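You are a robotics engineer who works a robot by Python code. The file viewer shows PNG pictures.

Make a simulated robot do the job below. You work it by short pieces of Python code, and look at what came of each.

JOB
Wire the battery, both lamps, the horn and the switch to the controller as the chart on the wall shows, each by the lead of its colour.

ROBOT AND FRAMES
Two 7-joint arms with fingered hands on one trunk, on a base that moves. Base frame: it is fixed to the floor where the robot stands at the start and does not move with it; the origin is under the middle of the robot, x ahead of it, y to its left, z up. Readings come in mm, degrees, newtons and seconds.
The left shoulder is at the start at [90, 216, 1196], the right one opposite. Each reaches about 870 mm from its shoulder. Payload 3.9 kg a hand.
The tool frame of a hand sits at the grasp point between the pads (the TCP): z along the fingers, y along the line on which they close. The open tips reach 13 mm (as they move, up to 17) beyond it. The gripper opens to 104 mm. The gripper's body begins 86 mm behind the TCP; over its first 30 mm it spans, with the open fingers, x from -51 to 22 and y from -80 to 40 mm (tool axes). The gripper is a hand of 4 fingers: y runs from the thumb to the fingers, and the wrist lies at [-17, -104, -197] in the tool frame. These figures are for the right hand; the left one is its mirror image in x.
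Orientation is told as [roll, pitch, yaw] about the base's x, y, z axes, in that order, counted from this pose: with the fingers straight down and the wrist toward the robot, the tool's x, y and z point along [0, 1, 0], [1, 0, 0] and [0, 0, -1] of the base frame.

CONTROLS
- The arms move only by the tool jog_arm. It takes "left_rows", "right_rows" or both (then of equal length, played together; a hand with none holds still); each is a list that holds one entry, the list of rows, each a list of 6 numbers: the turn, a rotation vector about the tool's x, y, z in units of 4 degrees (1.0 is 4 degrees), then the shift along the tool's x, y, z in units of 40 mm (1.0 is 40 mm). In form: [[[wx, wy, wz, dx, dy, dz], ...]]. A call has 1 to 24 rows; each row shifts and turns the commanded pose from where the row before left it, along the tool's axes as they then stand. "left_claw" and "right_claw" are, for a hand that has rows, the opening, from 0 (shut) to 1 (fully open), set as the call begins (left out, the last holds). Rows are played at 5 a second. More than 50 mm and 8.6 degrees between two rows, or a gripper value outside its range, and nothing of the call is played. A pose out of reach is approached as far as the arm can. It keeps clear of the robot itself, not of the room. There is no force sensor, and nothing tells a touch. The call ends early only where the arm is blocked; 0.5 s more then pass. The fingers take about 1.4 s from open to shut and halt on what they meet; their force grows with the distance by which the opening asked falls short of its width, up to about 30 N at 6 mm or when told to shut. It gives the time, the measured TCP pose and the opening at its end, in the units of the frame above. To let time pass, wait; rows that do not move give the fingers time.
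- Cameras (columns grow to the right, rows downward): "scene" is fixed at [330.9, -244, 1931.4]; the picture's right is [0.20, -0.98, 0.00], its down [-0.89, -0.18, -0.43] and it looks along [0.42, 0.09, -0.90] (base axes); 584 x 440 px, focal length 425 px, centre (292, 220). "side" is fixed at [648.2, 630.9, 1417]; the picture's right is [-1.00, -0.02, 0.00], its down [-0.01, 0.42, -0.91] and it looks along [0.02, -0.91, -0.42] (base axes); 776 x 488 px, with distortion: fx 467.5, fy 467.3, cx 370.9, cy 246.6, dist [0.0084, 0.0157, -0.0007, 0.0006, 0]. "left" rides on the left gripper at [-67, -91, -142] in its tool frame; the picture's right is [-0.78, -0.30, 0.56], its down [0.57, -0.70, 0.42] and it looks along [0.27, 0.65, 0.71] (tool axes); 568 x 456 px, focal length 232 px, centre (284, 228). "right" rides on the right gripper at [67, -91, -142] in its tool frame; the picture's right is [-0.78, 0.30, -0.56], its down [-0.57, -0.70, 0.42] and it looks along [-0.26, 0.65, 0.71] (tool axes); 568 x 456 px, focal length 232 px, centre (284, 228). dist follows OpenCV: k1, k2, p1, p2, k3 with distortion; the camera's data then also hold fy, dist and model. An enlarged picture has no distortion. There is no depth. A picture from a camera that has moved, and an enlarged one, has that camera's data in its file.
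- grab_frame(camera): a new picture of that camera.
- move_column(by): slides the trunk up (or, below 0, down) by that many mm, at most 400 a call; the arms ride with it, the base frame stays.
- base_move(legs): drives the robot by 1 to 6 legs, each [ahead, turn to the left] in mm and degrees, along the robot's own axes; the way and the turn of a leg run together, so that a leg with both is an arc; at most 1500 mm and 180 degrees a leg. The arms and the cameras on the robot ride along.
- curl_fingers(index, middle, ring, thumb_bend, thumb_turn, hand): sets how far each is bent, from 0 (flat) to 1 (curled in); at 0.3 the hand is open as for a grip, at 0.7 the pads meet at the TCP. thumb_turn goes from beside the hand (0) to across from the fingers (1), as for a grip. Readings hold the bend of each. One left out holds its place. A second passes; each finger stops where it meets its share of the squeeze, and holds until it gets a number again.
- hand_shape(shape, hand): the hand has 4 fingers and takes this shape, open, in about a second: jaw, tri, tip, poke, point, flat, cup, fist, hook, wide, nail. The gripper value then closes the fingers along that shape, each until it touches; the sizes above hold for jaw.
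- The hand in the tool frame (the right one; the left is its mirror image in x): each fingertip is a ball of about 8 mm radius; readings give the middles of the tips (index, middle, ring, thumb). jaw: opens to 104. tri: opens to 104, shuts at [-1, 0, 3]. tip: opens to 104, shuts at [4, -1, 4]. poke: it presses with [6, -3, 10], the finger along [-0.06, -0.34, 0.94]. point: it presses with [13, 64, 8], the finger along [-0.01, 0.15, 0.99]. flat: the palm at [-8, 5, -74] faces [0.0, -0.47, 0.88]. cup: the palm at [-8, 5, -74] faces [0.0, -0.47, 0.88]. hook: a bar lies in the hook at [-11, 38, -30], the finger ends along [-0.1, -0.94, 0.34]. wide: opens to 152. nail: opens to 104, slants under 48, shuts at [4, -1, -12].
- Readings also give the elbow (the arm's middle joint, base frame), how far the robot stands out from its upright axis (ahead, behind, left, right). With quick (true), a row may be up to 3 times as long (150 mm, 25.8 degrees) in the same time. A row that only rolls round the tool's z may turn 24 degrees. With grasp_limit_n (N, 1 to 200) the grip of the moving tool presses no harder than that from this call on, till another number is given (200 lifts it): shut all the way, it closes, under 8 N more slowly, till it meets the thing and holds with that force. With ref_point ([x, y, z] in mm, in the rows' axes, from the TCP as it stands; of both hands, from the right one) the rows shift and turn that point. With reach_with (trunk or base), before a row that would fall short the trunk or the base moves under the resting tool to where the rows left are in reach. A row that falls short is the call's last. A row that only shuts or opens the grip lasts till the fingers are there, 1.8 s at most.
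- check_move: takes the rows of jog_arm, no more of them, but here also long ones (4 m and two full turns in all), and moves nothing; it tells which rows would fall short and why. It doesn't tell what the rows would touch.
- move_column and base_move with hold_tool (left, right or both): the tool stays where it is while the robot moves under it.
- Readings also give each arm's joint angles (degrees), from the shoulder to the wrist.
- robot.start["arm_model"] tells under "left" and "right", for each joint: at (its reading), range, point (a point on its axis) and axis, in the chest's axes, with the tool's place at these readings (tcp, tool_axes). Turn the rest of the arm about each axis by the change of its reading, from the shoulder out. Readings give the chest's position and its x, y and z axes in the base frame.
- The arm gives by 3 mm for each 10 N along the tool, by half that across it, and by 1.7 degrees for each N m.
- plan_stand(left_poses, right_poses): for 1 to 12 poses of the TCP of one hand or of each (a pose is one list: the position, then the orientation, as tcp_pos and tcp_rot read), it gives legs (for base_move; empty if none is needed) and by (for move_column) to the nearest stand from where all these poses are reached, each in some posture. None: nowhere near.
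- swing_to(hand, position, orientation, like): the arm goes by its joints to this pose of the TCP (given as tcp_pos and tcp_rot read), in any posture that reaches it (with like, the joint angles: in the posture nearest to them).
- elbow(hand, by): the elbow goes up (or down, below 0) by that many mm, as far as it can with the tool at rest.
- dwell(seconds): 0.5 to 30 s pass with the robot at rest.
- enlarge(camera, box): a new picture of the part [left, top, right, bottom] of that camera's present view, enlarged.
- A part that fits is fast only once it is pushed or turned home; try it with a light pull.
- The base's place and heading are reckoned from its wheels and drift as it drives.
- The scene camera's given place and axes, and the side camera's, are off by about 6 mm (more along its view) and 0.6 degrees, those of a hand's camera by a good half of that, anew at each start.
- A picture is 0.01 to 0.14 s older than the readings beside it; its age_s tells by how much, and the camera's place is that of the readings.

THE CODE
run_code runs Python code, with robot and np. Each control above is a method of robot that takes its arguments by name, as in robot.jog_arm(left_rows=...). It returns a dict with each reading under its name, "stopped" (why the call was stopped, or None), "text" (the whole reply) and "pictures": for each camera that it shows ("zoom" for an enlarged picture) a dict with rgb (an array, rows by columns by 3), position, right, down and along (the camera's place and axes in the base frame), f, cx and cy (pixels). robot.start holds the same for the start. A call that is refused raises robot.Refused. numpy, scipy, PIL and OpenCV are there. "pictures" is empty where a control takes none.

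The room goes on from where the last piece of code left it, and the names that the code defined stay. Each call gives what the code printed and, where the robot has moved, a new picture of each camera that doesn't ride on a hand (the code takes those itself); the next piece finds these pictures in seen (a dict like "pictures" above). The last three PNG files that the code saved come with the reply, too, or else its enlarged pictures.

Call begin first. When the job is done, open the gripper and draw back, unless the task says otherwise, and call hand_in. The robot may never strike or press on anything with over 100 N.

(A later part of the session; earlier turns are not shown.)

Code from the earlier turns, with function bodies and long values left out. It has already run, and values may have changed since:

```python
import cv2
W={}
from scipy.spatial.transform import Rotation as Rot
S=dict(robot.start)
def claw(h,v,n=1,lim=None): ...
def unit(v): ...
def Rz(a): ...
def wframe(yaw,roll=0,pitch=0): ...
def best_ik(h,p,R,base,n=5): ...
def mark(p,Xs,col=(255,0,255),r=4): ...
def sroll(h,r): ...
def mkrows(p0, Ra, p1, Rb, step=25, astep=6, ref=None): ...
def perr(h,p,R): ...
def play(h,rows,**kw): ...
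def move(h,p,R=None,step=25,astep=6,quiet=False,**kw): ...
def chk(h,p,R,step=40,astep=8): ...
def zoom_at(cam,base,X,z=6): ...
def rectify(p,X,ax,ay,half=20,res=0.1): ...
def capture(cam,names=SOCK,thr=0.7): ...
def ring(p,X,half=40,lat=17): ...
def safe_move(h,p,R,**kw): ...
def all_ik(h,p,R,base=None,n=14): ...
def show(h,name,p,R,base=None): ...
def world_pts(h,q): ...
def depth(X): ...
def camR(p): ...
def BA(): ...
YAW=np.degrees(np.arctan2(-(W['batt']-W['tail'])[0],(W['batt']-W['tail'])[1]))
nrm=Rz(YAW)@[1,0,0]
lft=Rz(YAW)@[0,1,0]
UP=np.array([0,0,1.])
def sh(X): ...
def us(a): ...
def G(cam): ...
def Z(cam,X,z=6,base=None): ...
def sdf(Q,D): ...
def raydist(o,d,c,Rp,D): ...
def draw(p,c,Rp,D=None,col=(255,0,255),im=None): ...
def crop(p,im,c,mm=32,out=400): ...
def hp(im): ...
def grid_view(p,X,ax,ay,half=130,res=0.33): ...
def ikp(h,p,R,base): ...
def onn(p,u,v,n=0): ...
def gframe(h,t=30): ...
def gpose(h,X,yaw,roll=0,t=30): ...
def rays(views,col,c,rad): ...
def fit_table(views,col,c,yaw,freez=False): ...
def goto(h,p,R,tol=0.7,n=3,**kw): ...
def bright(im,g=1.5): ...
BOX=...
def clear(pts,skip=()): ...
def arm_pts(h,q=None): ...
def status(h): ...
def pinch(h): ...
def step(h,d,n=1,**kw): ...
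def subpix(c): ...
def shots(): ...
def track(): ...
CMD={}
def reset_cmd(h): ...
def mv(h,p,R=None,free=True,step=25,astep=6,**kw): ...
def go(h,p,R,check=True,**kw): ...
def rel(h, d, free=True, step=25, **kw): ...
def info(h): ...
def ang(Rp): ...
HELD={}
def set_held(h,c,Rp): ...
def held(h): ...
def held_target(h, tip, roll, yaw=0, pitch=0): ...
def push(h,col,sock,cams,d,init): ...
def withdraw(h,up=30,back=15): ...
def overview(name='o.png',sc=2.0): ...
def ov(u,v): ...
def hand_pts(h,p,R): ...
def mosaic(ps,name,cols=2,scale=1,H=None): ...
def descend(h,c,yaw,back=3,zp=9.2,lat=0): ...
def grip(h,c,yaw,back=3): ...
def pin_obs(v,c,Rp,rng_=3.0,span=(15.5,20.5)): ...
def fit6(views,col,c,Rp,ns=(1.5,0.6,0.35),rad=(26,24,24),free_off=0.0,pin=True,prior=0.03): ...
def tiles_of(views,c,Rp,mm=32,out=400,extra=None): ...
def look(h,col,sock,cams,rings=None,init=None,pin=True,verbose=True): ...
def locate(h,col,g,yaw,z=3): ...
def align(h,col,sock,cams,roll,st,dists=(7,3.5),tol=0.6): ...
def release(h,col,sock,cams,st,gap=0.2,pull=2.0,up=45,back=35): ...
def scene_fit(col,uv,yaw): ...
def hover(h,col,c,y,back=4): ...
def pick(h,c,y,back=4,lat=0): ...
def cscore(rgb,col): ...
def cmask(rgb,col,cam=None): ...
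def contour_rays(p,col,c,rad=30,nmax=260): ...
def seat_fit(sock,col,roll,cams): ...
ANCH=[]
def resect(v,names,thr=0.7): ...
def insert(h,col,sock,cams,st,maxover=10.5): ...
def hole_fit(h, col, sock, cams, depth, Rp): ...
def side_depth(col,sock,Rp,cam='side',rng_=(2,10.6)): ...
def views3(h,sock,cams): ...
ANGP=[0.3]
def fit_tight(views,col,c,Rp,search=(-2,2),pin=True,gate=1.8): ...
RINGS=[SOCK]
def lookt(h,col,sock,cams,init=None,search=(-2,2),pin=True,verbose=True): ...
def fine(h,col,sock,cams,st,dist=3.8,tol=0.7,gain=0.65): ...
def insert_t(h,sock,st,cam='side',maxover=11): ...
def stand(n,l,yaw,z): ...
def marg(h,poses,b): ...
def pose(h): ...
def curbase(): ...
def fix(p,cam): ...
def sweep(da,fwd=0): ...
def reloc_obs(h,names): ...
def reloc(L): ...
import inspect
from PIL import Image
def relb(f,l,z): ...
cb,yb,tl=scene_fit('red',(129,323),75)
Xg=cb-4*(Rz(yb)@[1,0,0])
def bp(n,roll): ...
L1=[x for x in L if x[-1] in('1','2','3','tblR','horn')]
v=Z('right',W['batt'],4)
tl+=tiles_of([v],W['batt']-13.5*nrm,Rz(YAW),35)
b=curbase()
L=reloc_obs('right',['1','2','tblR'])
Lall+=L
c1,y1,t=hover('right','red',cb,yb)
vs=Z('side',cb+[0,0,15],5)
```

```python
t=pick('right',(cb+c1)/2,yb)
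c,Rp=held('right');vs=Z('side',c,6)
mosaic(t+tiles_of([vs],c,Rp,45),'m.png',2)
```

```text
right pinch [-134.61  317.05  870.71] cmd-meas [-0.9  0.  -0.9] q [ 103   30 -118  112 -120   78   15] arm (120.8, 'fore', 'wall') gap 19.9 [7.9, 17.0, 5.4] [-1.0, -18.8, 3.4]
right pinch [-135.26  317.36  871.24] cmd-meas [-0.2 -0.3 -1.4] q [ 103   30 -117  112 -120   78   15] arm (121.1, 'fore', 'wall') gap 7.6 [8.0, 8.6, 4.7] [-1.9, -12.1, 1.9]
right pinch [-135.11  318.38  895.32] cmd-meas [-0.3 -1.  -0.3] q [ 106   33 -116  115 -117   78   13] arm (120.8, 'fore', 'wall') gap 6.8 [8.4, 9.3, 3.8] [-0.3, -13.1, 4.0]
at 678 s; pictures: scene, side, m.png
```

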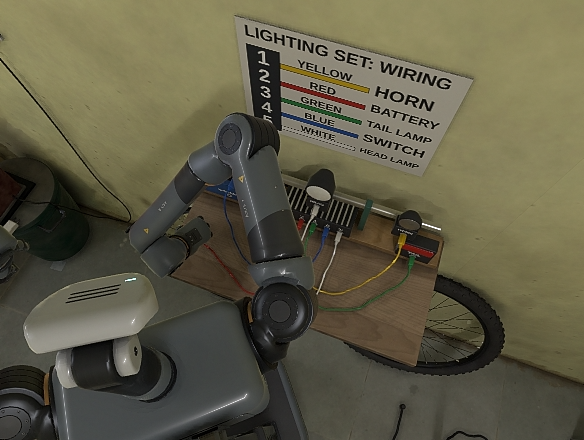

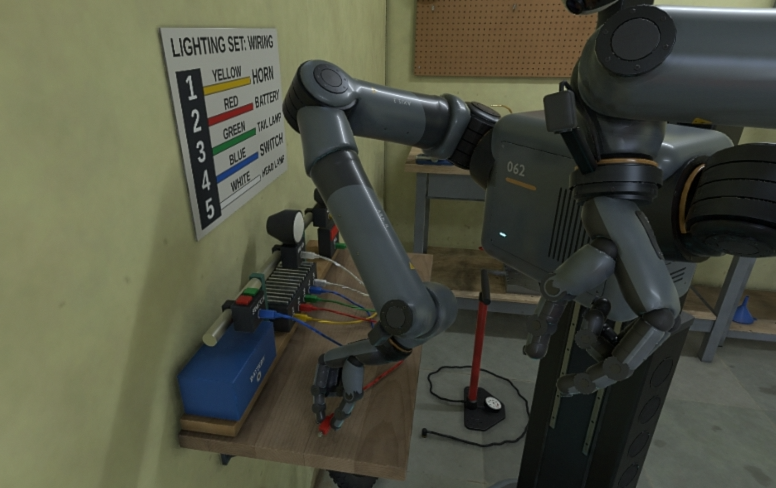

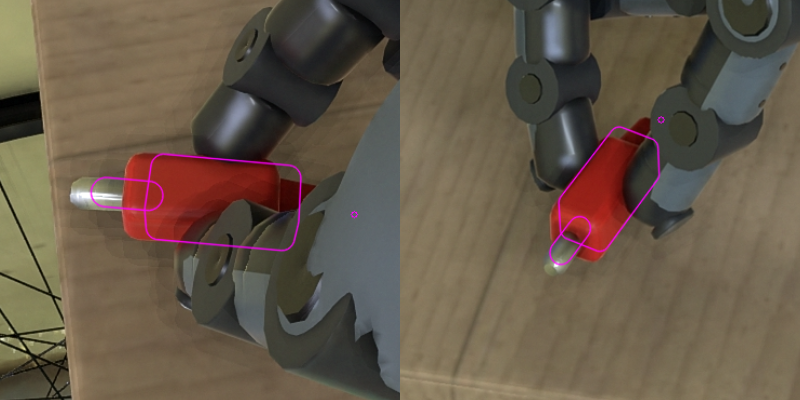

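```python
RINGS[0]=['batt'];ANCH[:]=[];ANGP[0]=0.3
c,Rp=held('right');vv=[Z('right',c,3),Z('side',c,6)]
c,Rp,e=fit6(vv,'red',c,Rp,free_off=1.2,pin=True);print(sh(c),ang(Rp),e)
mosaic(tiles_of(vv,c,Rp,36,450),'m.png',2)
old=HELD['right'];print(old[0])
p,R=CMD['right'][:2];print(R.T@(c-p), np.degrees(Rot.from_matrix(old[1].T@R.T@Rp).as_rotvec()))
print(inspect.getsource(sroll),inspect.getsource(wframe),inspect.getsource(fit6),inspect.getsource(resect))
```

```text
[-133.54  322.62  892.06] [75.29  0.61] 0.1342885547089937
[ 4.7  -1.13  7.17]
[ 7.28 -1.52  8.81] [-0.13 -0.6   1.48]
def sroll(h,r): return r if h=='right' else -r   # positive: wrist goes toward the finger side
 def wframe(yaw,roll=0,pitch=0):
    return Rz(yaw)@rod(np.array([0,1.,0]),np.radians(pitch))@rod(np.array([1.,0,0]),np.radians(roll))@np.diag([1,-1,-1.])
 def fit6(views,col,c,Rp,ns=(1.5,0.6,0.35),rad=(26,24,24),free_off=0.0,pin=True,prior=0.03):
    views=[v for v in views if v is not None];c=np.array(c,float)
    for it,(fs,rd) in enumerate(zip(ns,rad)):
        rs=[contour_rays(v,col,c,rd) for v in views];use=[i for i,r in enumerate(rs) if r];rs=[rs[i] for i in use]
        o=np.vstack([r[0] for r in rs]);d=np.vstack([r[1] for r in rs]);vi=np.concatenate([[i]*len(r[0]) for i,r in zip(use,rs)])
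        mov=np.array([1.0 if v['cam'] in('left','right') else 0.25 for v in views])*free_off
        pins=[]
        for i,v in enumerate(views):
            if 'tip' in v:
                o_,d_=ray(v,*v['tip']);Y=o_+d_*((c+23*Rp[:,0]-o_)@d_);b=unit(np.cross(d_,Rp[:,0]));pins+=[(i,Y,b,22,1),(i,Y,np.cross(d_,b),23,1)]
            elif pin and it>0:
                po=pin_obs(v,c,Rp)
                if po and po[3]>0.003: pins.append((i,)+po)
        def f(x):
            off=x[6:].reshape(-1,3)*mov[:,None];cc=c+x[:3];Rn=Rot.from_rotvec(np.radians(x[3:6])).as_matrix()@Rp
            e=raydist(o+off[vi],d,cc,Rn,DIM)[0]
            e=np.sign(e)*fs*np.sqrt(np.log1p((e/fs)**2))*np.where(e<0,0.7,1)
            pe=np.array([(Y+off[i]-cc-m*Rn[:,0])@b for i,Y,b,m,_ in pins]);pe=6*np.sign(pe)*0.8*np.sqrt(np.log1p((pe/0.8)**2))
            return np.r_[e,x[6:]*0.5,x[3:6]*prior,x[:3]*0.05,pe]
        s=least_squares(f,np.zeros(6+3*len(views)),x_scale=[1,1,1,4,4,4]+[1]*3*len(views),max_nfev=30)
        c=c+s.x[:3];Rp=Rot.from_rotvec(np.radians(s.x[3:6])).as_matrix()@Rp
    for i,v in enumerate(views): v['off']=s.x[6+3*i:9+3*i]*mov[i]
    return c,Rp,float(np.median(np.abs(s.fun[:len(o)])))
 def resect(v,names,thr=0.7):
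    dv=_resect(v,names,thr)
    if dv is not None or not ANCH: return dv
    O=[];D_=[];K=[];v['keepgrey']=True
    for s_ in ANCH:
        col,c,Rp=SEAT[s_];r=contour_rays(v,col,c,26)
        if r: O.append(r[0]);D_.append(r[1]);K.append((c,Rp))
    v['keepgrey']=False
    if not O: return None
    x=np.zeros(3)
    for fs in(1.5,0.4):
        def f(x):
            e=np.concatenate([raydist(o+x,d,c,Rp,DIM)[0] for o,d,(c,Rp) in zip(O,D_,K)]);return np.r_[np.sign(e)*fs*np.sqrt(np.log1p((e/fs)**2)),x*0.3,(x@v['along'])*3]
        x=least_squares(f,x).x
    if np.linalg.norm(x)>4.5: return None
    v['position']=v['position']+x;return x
at 678 s; pictures: m.png
```

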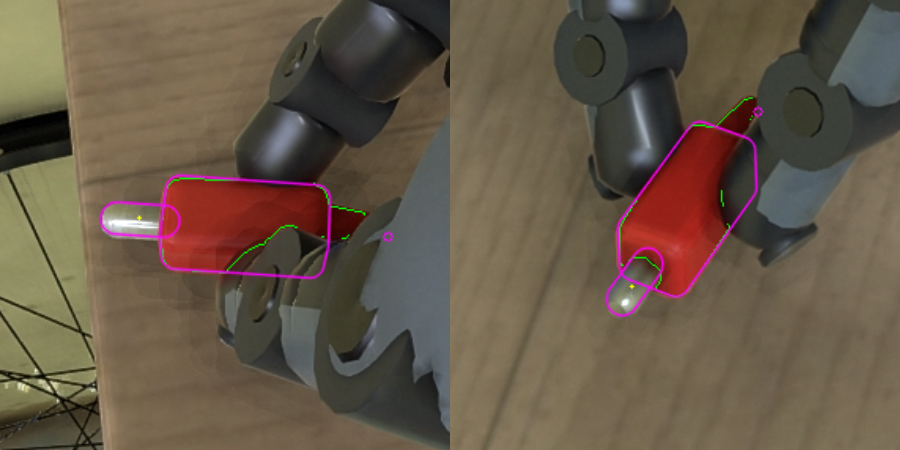

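```python
set_held('right',c,Rp)
for tip,roll,yaw in(([-110,325,910],-3,50),([-85,305,910],-6,25),([-60,285,906],-8,0)):
    go('right',*held_target('right',us(tip),roll,yaw=yaw),step=12,astep=4);info('right');status('right')
Image.fromarray(robot.grab_frame(camera='right')['pictures']['right']['rgb']).save('a.png')
v=Z('side',us([-60,240,940]),3);Image.fromarray(v['rgb']).save('b.png')
```

```text
right pinch [-127.4   304.12  914.  ] cmd-meas [-1.1 -0.4 -0.8] q [ 103   29 -111  104 -102   91   23] arm (126.6, 'fore', 'wall') gap 6.8 [8.4, 9.3, 3.8] [-0.3, -13.1, 2.4]
right elbow [ -94.  131. 1307.] arm clear (126.6, 'fore', 'wall') hand clear (56.1, 'ringk', 'table')
right pinch [-109.37  294.14  912.01] cmd-meas [-1.5 -0.3  0.7] q [  98   26 -110   89  -89  100   31] arm (128.0, 'fore', 'wall') gap 7.1 [8.4, 9.3, 3.8] [-0.3, -13.1, 2.4]
right elbow [ -94.  136. 1275.] arm clear (128.0, 'fore', 'wall') hand clear (54.9, 'ringk', 'table')
right pinch [-87.9  286.76 909.75] cmd-meas [-0.5 -0.6 -0.7] q [  95   23 -113   72  -75  103   37] arm (130.0, 'fore', 'wall') gap 7.1 [8.4, 9.3, 3.8] [-0.3, -13.1, 2.4]
right elbow [ -99.  142. 1257.] arm clear (130.0, 'fore', 'wall') hand clear (52.7, 'ringk', 'table')
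at 683 s; pictures: scene, side, a.png, b.png
```

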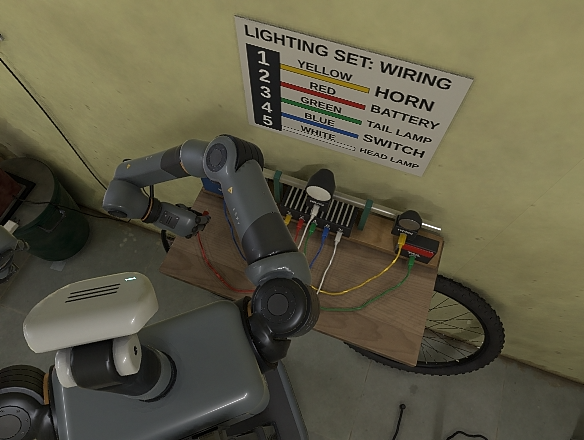

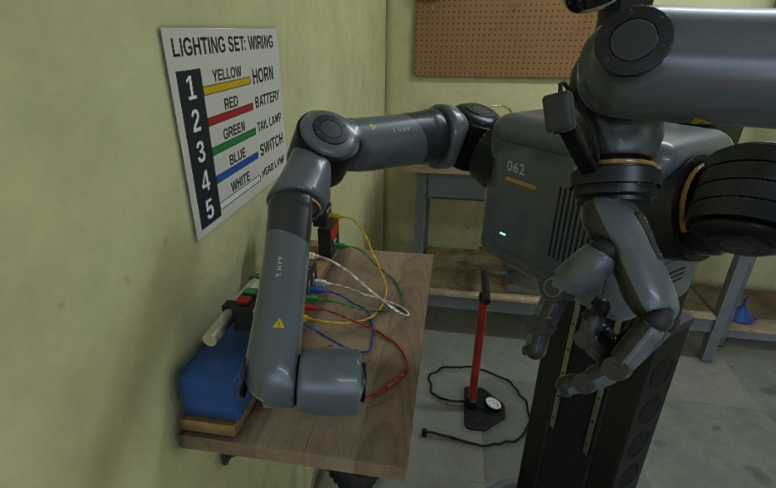

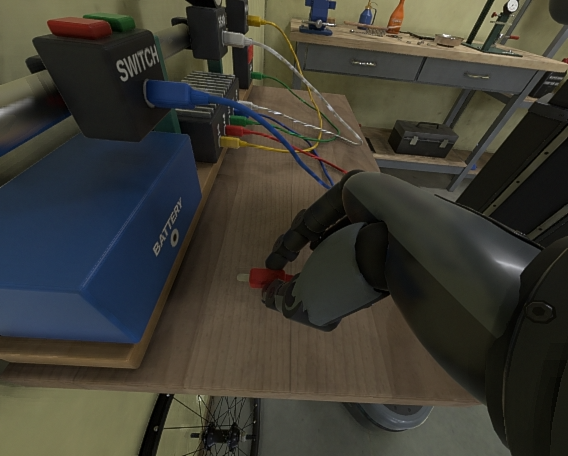

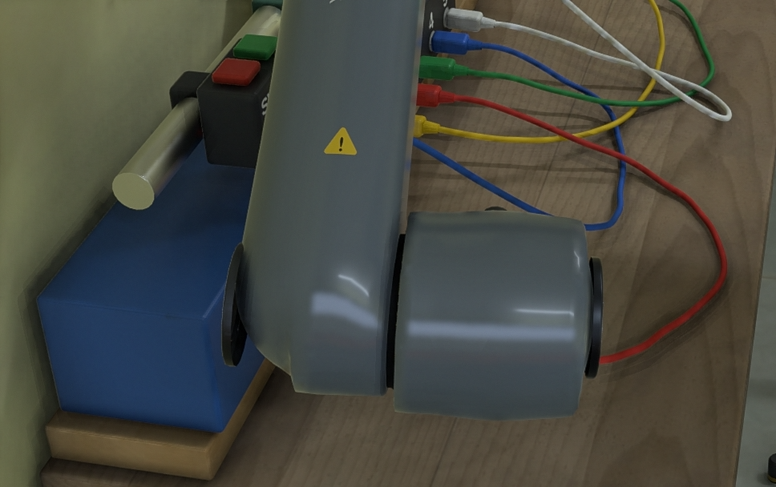

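```python
w=world_pts('right',S['right_joint angles']);print({k:sh(v).round(0) for k,v in w.items() if np.shape(v)==(3,)})
def campos(h,p,R):
    s=1 if h=='right' else -1
    return p+R@np.array([67*s,-91,-142]),R@np.array([-0.26*s,0.65,0.71])
Pf=held_target('right',W['batt']+9.5*nrm,-8)
print([(n,sh(X).round(0)) for n,X,r in hand_pts('right',*Pf)]);print(clear(hand_pts('right',*Pf)))
b=curbase();print(ikp('right',*Pf,b))
q=ikp('right',*Pf,b)[0];w=world_pts('right',q);print({k:sh(v).round(0) for k,v in w.items() if np.shape(v)==(3,)})
pr=hand_pts('right',*Pf)+arm_pts('right',q)+hand_pts('right',*pose('right'))+arm_pts('right')
for X_,yaw,roll in(([-125,410,960],0,-78),([-125,450,930],0,-78),([-160,430,900],-10,-90),([-200,420,900],-20,-80),([-230,380,900],-30,-70),([-230,330,930],-50,-60)):
    P=gpose('left',us(X_),YAW+yaw,roll);cp,ca=campos('left',*P);d=unit(W['batt']-cp)
    pl=hand_pts('left',*P)+[('tip',us(X_),20)]
    dm=min((round(np.linalg.norm(a[1]-b_[1])-a[2]-b_[2]),a[0],b_[0]) for a in pl for b_ in pr)
    print(X_,yaw,roll,'cam',sh(cp).round(0),'offaxis',round(np.degrees(np.arccos(d@ca))),'marg',marg('left',[P],b),clear(pl),dm)
```

```text
{'tcp': array([-93., 287., 910.]), 'cam': array([ -82.,  392., 1072.]), 'wrist': array([-175.,  424., 1067.]), 'elbow': array([ -97.,  151., 1257.])}
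[('cam', array([ -12.,  356., 1067.])), ('brk', array([ -41.,  353., 1063.])), ('cuff', array([ -94.,  349., 1026.])), ('wrist', array([-106.,  388., 1062.])), ('palm', array([-78., 270., 994.])), ('palm', array([-101.,  276.,  980.])), ('palm', array([ -84.,  308., 1001.])), ('mcp', array([-64., 237., 985.])), ('pip', array([-43., 225., 945.])), ('ringk', array([-77., 243., 918.])), ('thumb', array([-36., 295., 949.]))]
(22.1, 'thumb', 'batt')
(array([  94.46,   31.73, -116.56,   73.55,  -78.86,  100.01,   29.77]), np.float64(14.993423900240685))
{'tcp': array([-24., 252., 906.]), 'cam': array([ -12.,  356., 1067.]), 'wrist': array([-105.,  389., 1062.]), 'elbow': array([ -72.,  116., 1267.])}
[-125, 410, 960] 0 -78 cam [-123.  557. 1067.] offaxis 28 marg [52] (98.2, 'tip', 'table') (8, 'thumb', 'wrist')
[-125, 450, 930] 0 -78 cam [-123.  597. 1037.] offaxis 33 marg [49] (105.0, 'tip', 'table') (52, 'cuff', 'wrist')
[-160, 430, 900] -10 -90 cam [-129.  594.  974.] offaxis 38 marg [37] (72.8, 'tip', 'table') (76, 'tip', 'cuff')
[-200, 420, 900] -20 -80 cam [-146.  561. 1002.] offaxis 49 marg [39] (63.8, 'tip', 'table') (66, 'cuff', 'wrist')
[-230, 380, 900] -30 -70 cam [-163.  492. 1027.] offaxis 58 marg [44] (32.0, 'tip', 'table') (12, 'cam', 'wrist')
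[-230, 330, 930] -50 -60 cam [-147.  397. 1078.] offaxis 57 marg [42] (49.4, 'tip', 'table') (-45, 'cuff', 'wrist')
at 683 s; pictures: none, as the robot has not moved
```

```python
go('right',*held_target('right',us([-40,268,904]),-10),step=10,astep=4)
go('right',*held_target('right',W['batt']-24*nrm,-10),step=8,astep=4);info('right');status('right')
pr=hand_pts('right',*pose('right'))+arm_pts('right')
def hh(P):
    pl=hand_pts('left',*P)+[('tip',P[0],25)]
    return min((round(np.linalg.norm(a[1]-b_[1])-a[2]-b_[2]),a[0],b_[0]) for a in pl for b_ in pr)
way=[gpose('left',us(X_),YAW+yaw,roll) for X_,yaw,roll in(([-310,540,1030],15,-55),([-220,520,920],0,-85),([-135,445,900],0,-90))]
for P in way: print(hh(P),marg('left',[P],curbase()))
for P in way:
    go('left',*P,step=25,astep=6);info('left');status('left')
Image.fromarray(robot.grab_frame(camera='right')['pictures']['right']['rgb']).save('a.png')
Image.fromarray(robot.grab_frame(camera='left')['pictures']['left']['rgb']).save('b.png')
```

```text
right pinch [-52.39 252.01 905.26] cmd-meas [-0.2 -0.6 -0.6] q [  94   29 -115   75  -77  102   34] arm (106.1, 'fore', 'switch') gap 7.1 [8.4, 9.3, 3.8] [-0.3, -13.1, 2.4]
right elbow [ -79.  118. 1265.] arm clear (106.1, 'fore', 'switch') hand clear (48.5, 'ringk', 'table')
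(153, 'tip', 'wrist') [30]
(130, 'tip', 'fore') [41]
(87, 'tip', 'cuff') [44]
left pinch [-312.04  541.44 1033.25] cmd-meas [ 0.6 -0.4 -1. ] q [  98  103 -113  115  -60   56  -67] arm (418.9, 'fore', 'table') gap 20.8 [-7.7, 16.8, 4.4] [0.0, -18.8, 3.3]
left elbow [-735.  533. 1327.] arm clear (418.9, 'fore', 'table') hand clear (273.7, 'ringk', 'table')
left pinch [-217.6   519.98  919.  ] cmd-meas [-1.1  0.   0.4] q [  74   66 -111   76  -18   65 -107] arm (338.5, 'fore', 'table') gap 20.8 [-7.7, 16.8, 4.4] [0.0, -18.8, 3.3]
left elbow [-581.  580. 1228.] arm clear (338.5, 'fore', 'table') hand clear (183.6, 'ringk', 'table')
left pinch [-132.27  444.58  897.44] cmd-meas [-1.5  0.2  1.3] q [  74   50 -111   70  -12   61 -103] arm (262.4, 'fore', 'table') gap 20.8 [-7.7, 16.8, 4.4] [0.0, -18.8, 3.3]
left elbow [-510.  559. 1195.] arm clear (262.4, 'fore', 'table') hand clear (103.4, 'ringk', 'table')
at 691 s; pictures: scene, side, a.png, b.png
```

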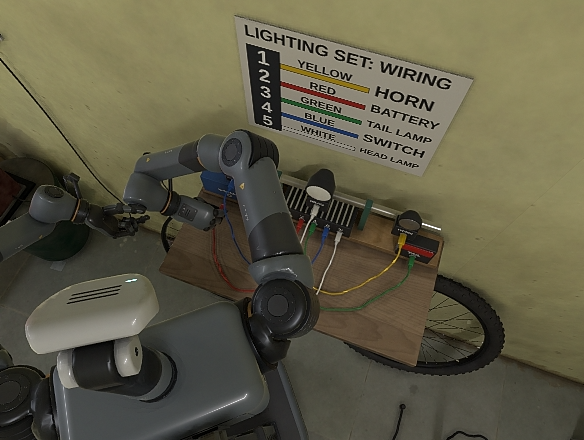

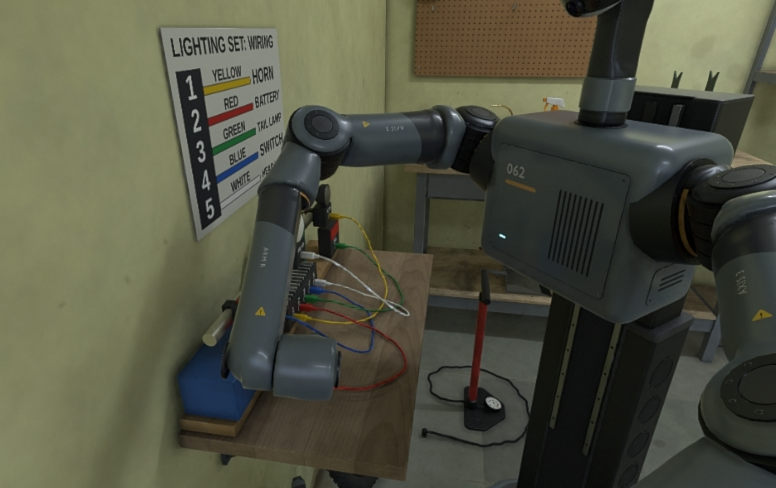

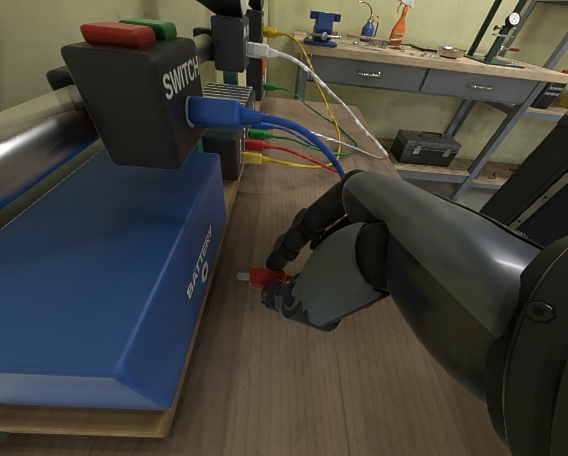

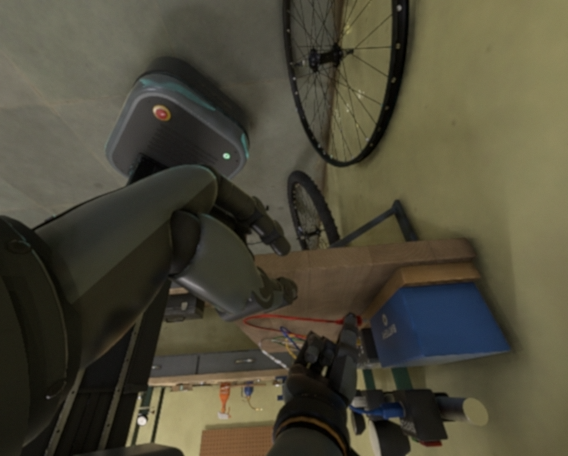

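```python
v=fix(seen['side'],'side') if False else Z('side',us([-20,390,1062]),3)
Image.fromarray(v['rgb']).save('a.png')
for n_ in(0,30,60,95):
    X_=us([n_,390,1062])-v['position'];z=X_@v['along'];print(n_,round(v['cx']+v['f']*(X_@v['right'])/z),round(v['cy']+v['f']*(X_@v['down'])/z))
cams=['right','left']
c,Rp,vv=look('right','red','batt',cams,rings=['batt'])
print([v['res'] for v in vv])
mosaic(tiles_of(vv,c,Rp,36,450,extra=W['batt']),'m.png',2)
```

```text
0 341 238
30 274 230
60 208 223
95 133 214
  tip-socket [-24.09   0.63  -0.67] yaw,pitch [-1.9  1.1] fit 0.16 unresected []
[array([ 0.47, -0.51,  0.46]), array([ 0.92, -0.03,  1.01])]
at 691 s; pictures: a.png, m.png
```

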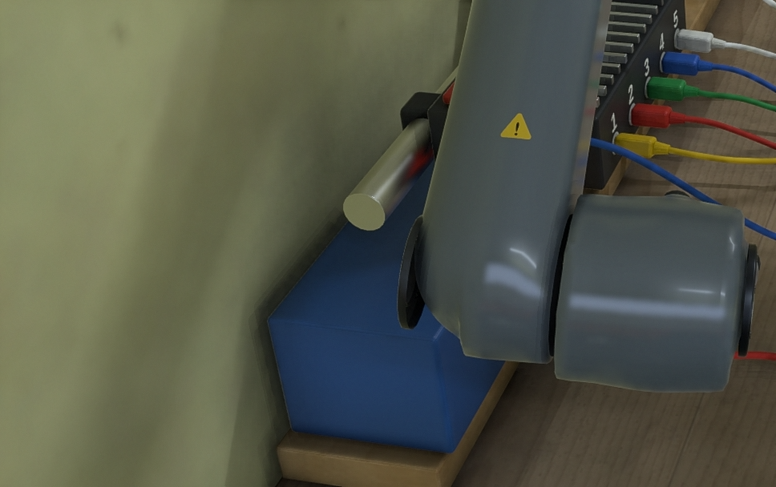

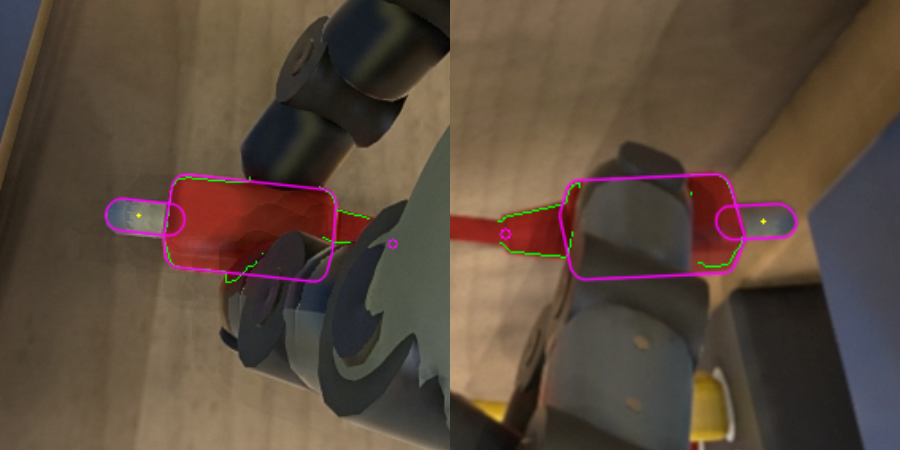

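```python
c,Rp,vv=lookt('right','red','batt',cams,init=(c,Rp))
set_held('right',c,Rp)
go('right',*held_target('right',W['batt']-11*nrm,-10),step=5,astep=2);info('right')
c,Rp,vv=lookt('right','red','batt',cams)
mosaic(tiles_of(vv,c,Rp,36,450,extra=W['batt']),'m.png',2)
```

```text
tip-socket [-24.08   0.62  -0.76] yaw,pitch [-1.9  0.7] n [234, 175] unresected []
right pinch [-39.41 249.54 905.52] cmd-meas [-0.   0.2  0.2] q [  95   31 -116   76  -78  102   31] arm (99.5, 'fore', 'switch') gap 8.7 [7.1, 9.4, 4.2] [0.0, -14.4, 3.3]
  tip-socket [-10.87  -1.41  -0.05] yaw,pitch [0.2 0.5] n [242, 183] unresected []
at 692 s; pictures: scene, side, m.png
```

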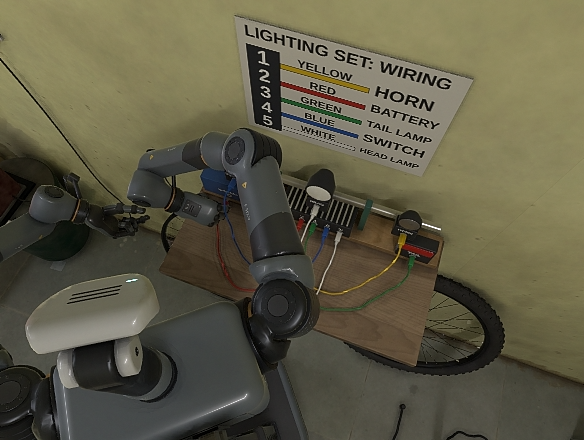

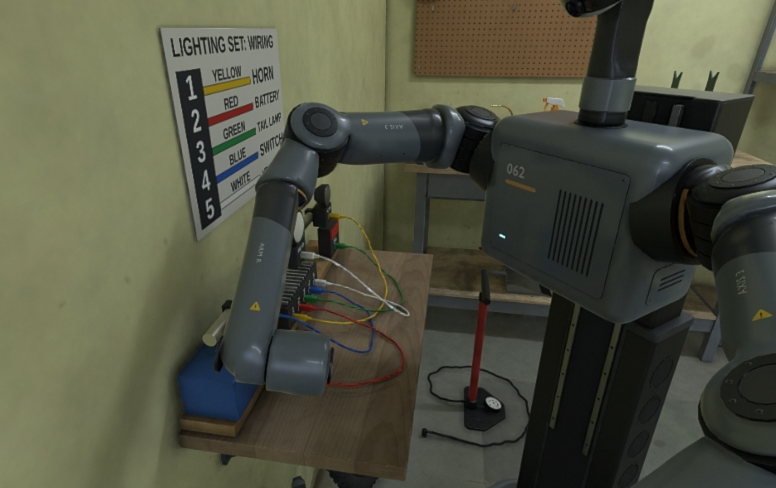

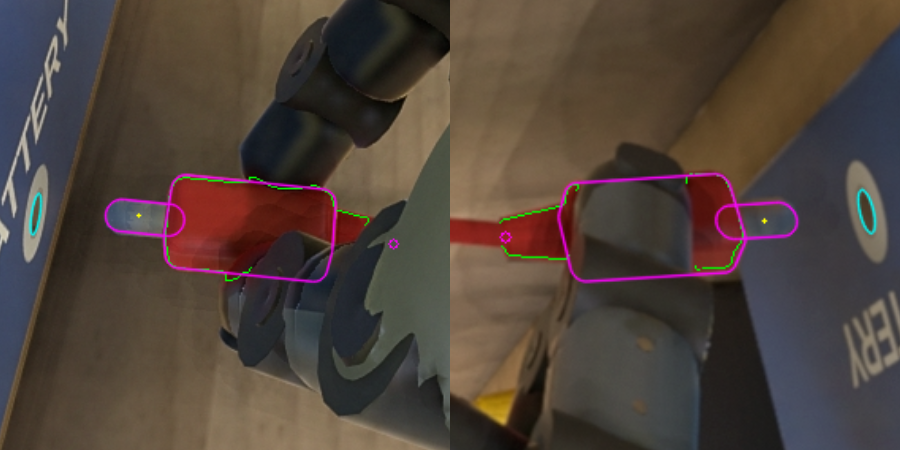

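```python
c,Rp,vv=fine('right','red','batt',cams,(c,Rp))
mosaic(tiles_of(vv,c,Rp,36,450,extra=W['batt']),'m.png',2)
Image.fromarray(robot.grab_frame(camera='right')['pictures']['right']['rgb']).save('a.png')
```

```text
tip-socket [-3.57 -0.86  0.36] yaw,pitch [0.2 0.5] n [237, 180] unresected []
  tip-socket [-3.56 -0.91  0.33] yaw,pitch [0.4 0.6] n [238, 181] unresected []
  tip-socket [-3.62  0.8  -0.1 ] yaw,pitch [0.3 0.5] n [239, 180] unresected []
  tip-socket [-4.57  0.57 -0.28] yaw,pitch [0.2 0.5] n [240, 185] unresected []
clearance when home (19.2, 'thumb', 'batt')
every row is in reach
at 695 s; pictures: scene, side, m.png, a.png
```

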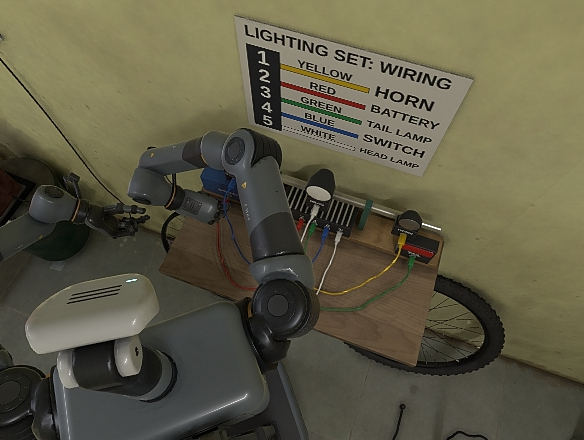

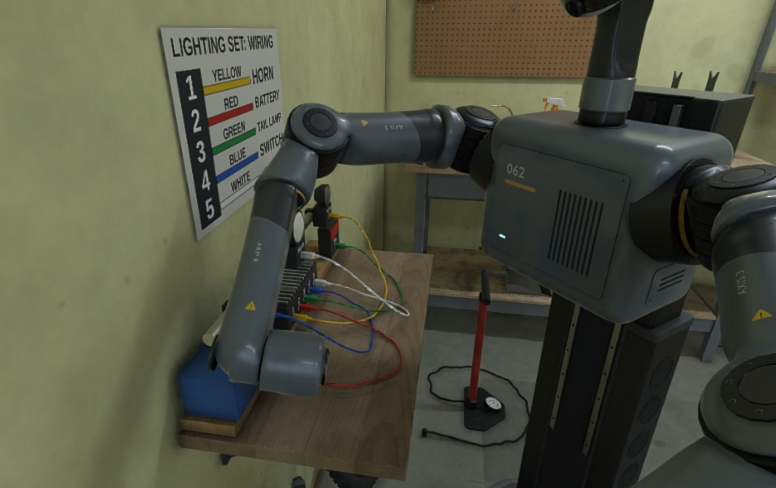

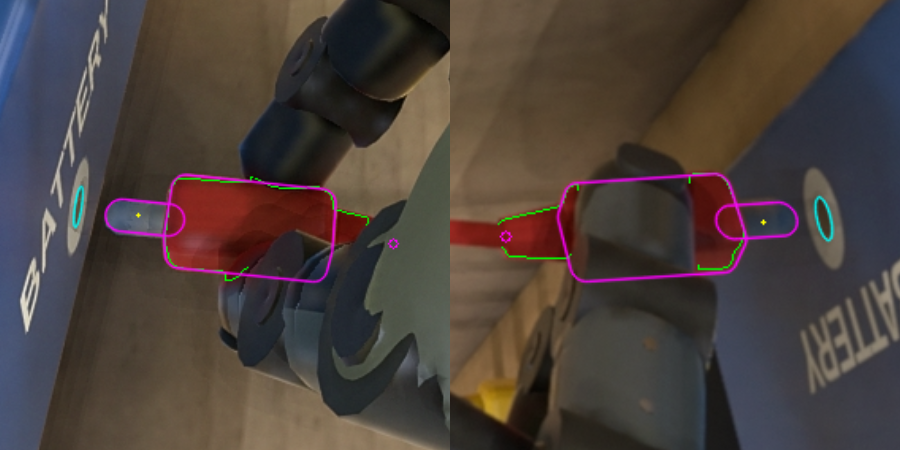

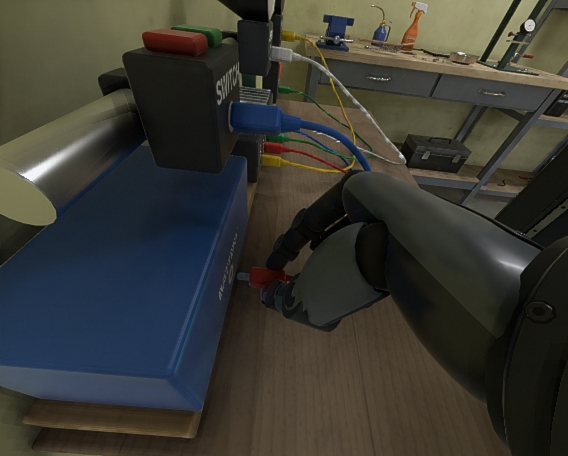

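```python
c,Rp,vv,ok=insert('right','red','batt',cams,(c,Rp));print(ok,[v['res'] for v in vv])
mosaic(tiles_of(vv,c,Rp,36,450,extra=W['batt']),'m.png',2)
Image.fromarray(robot.grab_frame(camera='right')['pictures']['right']['rgb']).save('a.png')
```

```text
cmd   2.0 seen  1.23 [-0.6 -0.5] [-0.4 -1.2] lag [ 1.2  0.6 -1. ] gap 8.8
   cmd   4.5 seen  1.33 [-1.4 -1.6] [ 2.8 -1.6] lag [2.7 1.  0. ] gap 6.8
   cmd   7.0 seen  2.38 [-0.7 -0.8] [ 5.1 -2.8] lag [ 1.9  1.  -1.2] gap 6.1
   cmd   9.5 seen  3.68 [-1.6 -1.2] [ 3.9 -1.3] lag [ 4.3  1.1 -1.4] gap 6.2
   cmd  12.0 seen  4.77 [-0.8 -0.1] [ 3.5 -3. ] lag [ 5.5  1.6 -1.7] gap 6.2
   cmd  14.5 seen  8.02 [-1.1 -0.8] [ 1.1 -1.5] lag [ 5.   1.3 -1.9] gap 6.2
   cmd  16.0 seen  9.45 [-0.7 -1.4] [ 0.4 -2.4] lag [ 6.3  2.3 -1.8] gap 6.2
   cmd  17.5 seen  9.58 [-0.3 -0.4] [ 0.2 -1.2] lag [ 7.4  2.  -1.8] gap 6.2
True [None, None]
at 701 s; pictures: scene, side, m.png, a.png
```

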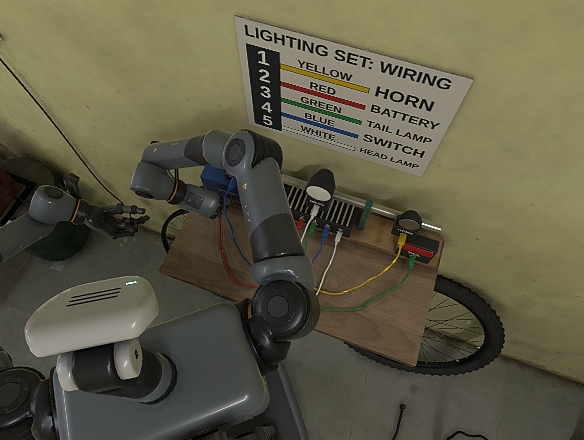

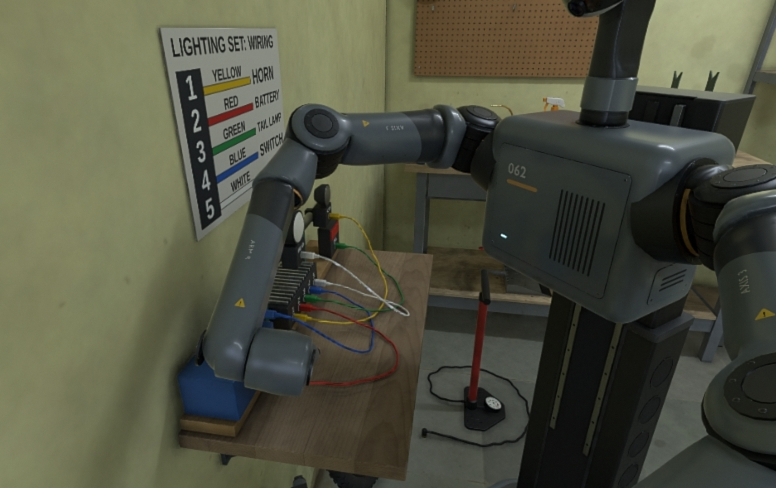

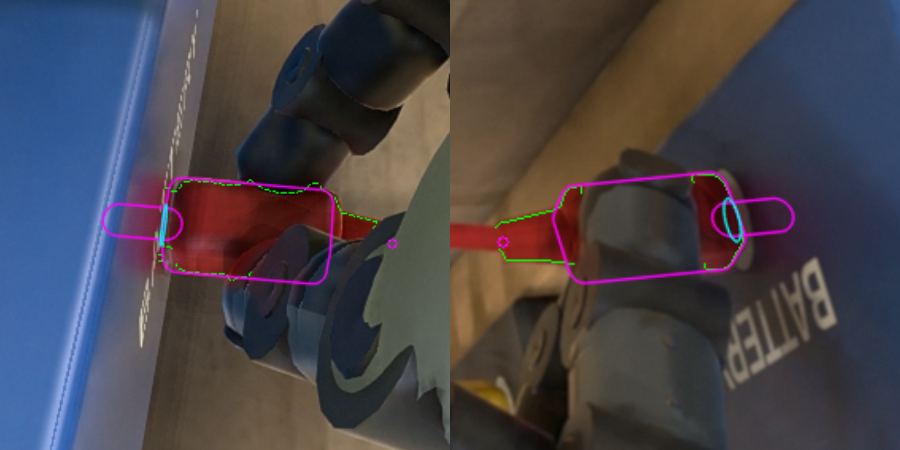

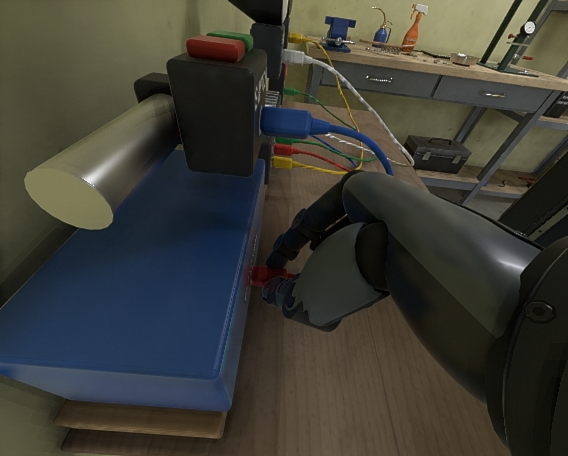

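```python
c,Rp,vv=release('right','red','batt',cams,(c,Rp),gap=0.19,up=25,back=25)
mosaic(tiles_of(vv,c,Rp,36,450,extra=W['batt']),'m.png',2)
Image.fromarray(robot.grab_frame(camera='right')['pictures']['right']['rgb']).save('a.png')
```

```text
tip-socket [ 9.23 -0.7  -2.62] yaw,pitch [-3.5 -4.9] n [213, 92] unresected ['right', 'left']
   pulled, lag [-0.9  0.8 -0.1]
right pinch [-52.62 259.5  928.11] cmd-meas [ 2.1 -1.5  0.7] q [  97   31 -114   77  -77  104   32] arm (112.2, 'fore', 'wall') gap 20.8 [7.7, 16.8, 3.8] [0.3, -18.7, 3.4]
  tip-socket [ 9.52 -0.8  -0.19] yaw,pitch [0.4 1.6] n [246, 259] unresected ['right', 'left']
at 707 s; pictures: scene, side, m.png, a.png
```

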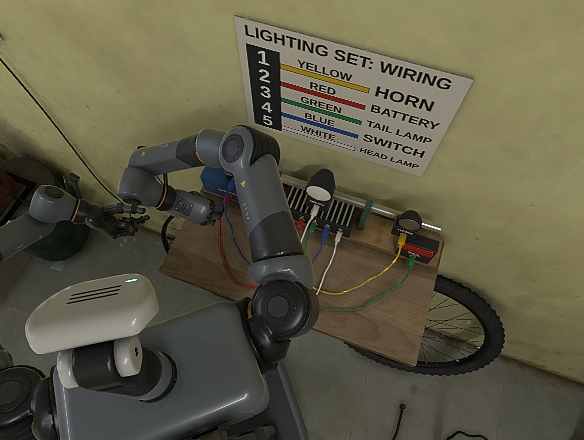

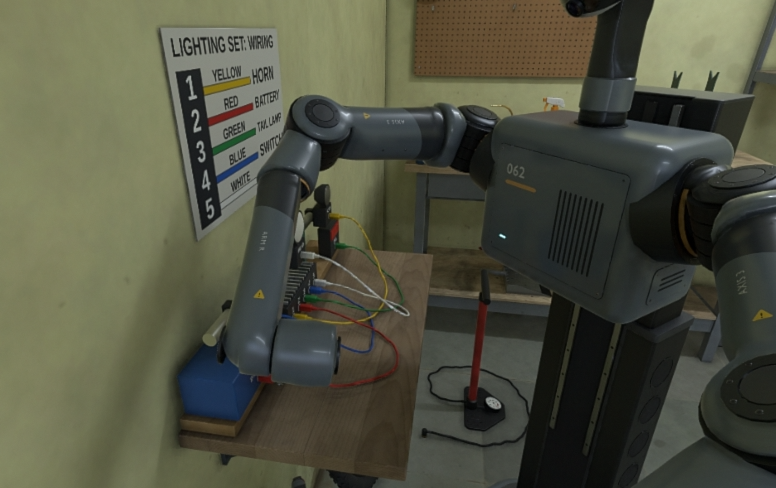

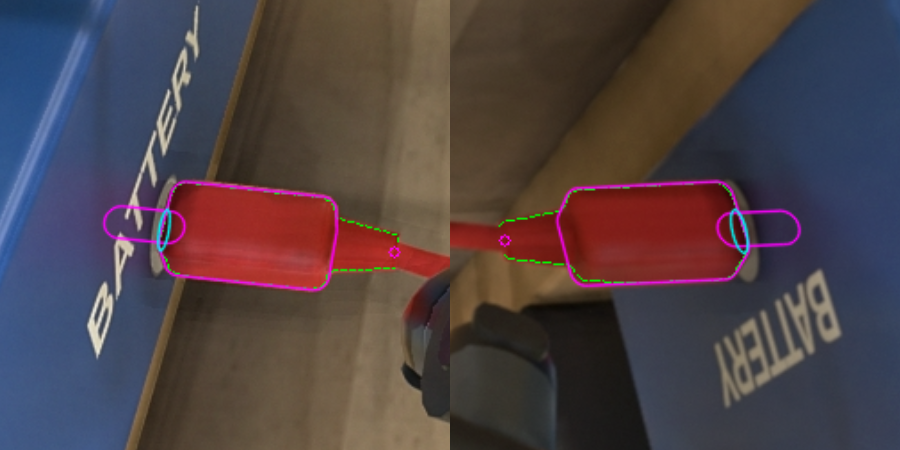

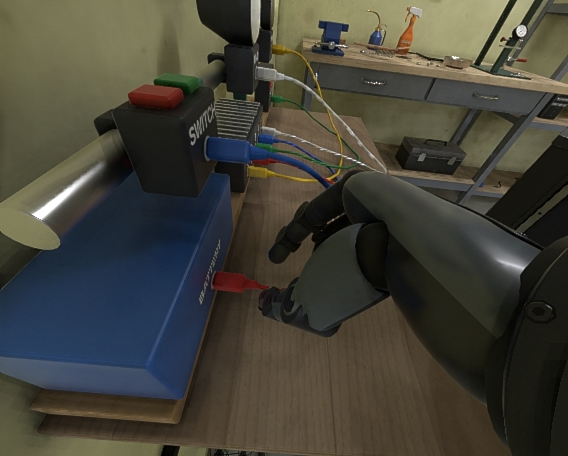

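```python
for P in way[1::-1]:
    go('left',*P,step=25,astep=6)
info('left')
p,R=CMD['right'][:2]
go('right',p-20*nrm+30*lft+35*UP,R,step=12)
go('right',*gpose('right',us([-100,285,1060]),YAW,5),step=15,astep=4);info('right');status('right')
Image.fromarray(robot.grab_frame(camera='right')['pictures']['right']['rgb']).save('a.png')
```

```text
left pinch [-310.52  540.22 1031.59] cmd-meas [ 0.3 -0.1 -0.8] q [ 103  103 -118  115  -60   54  -67] arm (415.2, 'fore', 'table') gap 20.8 [-7.7, 16.8, 4.4] [0.0, -18.8, 3.3]
right pinch [ -99.08  284.96 1061.07] cmd-meas [-0.6  0.  -0.7] q [ 112   42 -106   94  -69  103   40] arm (116.8, 'fore', 'wall') gap 20.8 [7.7, 16.8, 3.8] [0.3, -18.7, 3.4]
right elbow [ -88.   74. 1370.] arm clear (116.8, 'fore', 'wall') hand clear (122.7, 'pip', 'switch')
at 714 s; pictures: scene, side, a.png
```

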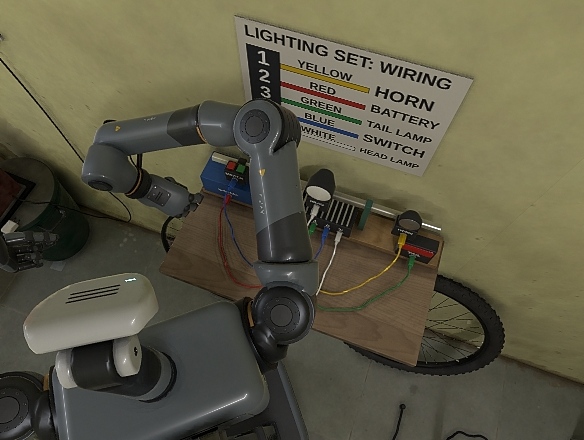

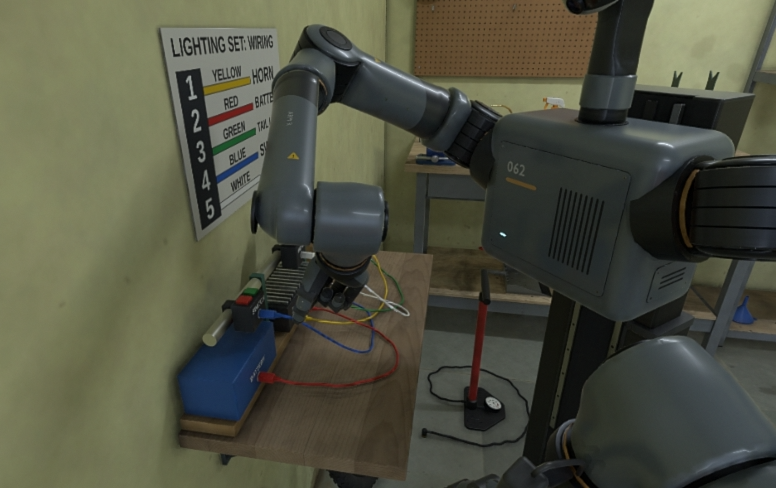

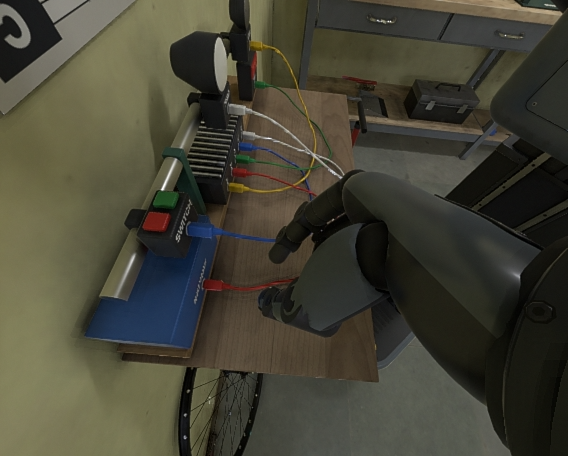

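```python
ALL=[('1','yel',20),('2','red',9),('3','grn',0),('4','blue',-8),('5','wht',0),('batt','red',-10),('switch','blue',35),('head','wht',20),('horn','yel',-38),('tail','grn',-8)]
def crop(v,X,half=28,size=330):
    d=X-v['position'];z=d@v['along'];u=v['cx']+v['f']*(d@v['right'])/z;w=v['cy']+v['f']*(d@v['down'])/z;r=half*v['f']/z
    M=np.array([[size/(2*r),0,-(u-r)*size/(2*r)],[0,size/(2*r),-(w-r)*size/(2*r)]])
    return cv2.warpAffine(np.ascontiguousarray(v['rgb']),M,(size,size),flags=cv2.INTER_CUBIC)
def sheet(cam,name,zm=6):
    T=[]
    for s_,col,roll in ALL:
        v=Z(cam,W[s_]-10*nrm,zm);im=crop(v,W[s_]-10*nrm) if v is not None else np.zeros((330,330,3),'u1')
        im=np.ascontiguousarray(bright(im,1.25));cv2.putText(im,s_,(6,24),0,0.8,(255,255,0),2);T.append(im)
    Image.fromarray(np.vstack([np.hstack(T[:5]),np.hstack(T[5:])])).save(name)
sheet('right','a.png')
for s_,col,roll in ALL:
    try: seat_fit(s_,col,roll,['right'])
    except Exception as e: print(s_,e)
```

```text
1 yel [ 8.95 -1.1   0.21] [-1.6  0.2] [195]
2 red [ 9.37 -1.29 -0.43] [0.5 0.1] [188]
3 grn [8.4  2.02 3.23] [-1.1 -0. ] [185]
4 blue [8.75 0.82 1.93] [-0.5  0.3] [175]
5 wht [8.08 0.52 0.67] [-1.   1.5] [73]
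batt red [ 9.49 -0.89 -0.9 ] [-0.3  1.4] [245]
switch blue [8.36 1.28 3.41] [-0.6  0.3] [121]
head wht [ 8.36 -0.45  1.68] [-1.   1.6] [91]
horn yel [ 9.29 -4.15 -0.8 ] [-0.7 -0.1] [172]
tail grn [9.22 0.2  0.78] [ 0.7 -0.1] [142]
at 714 s; pictures: a.png
```

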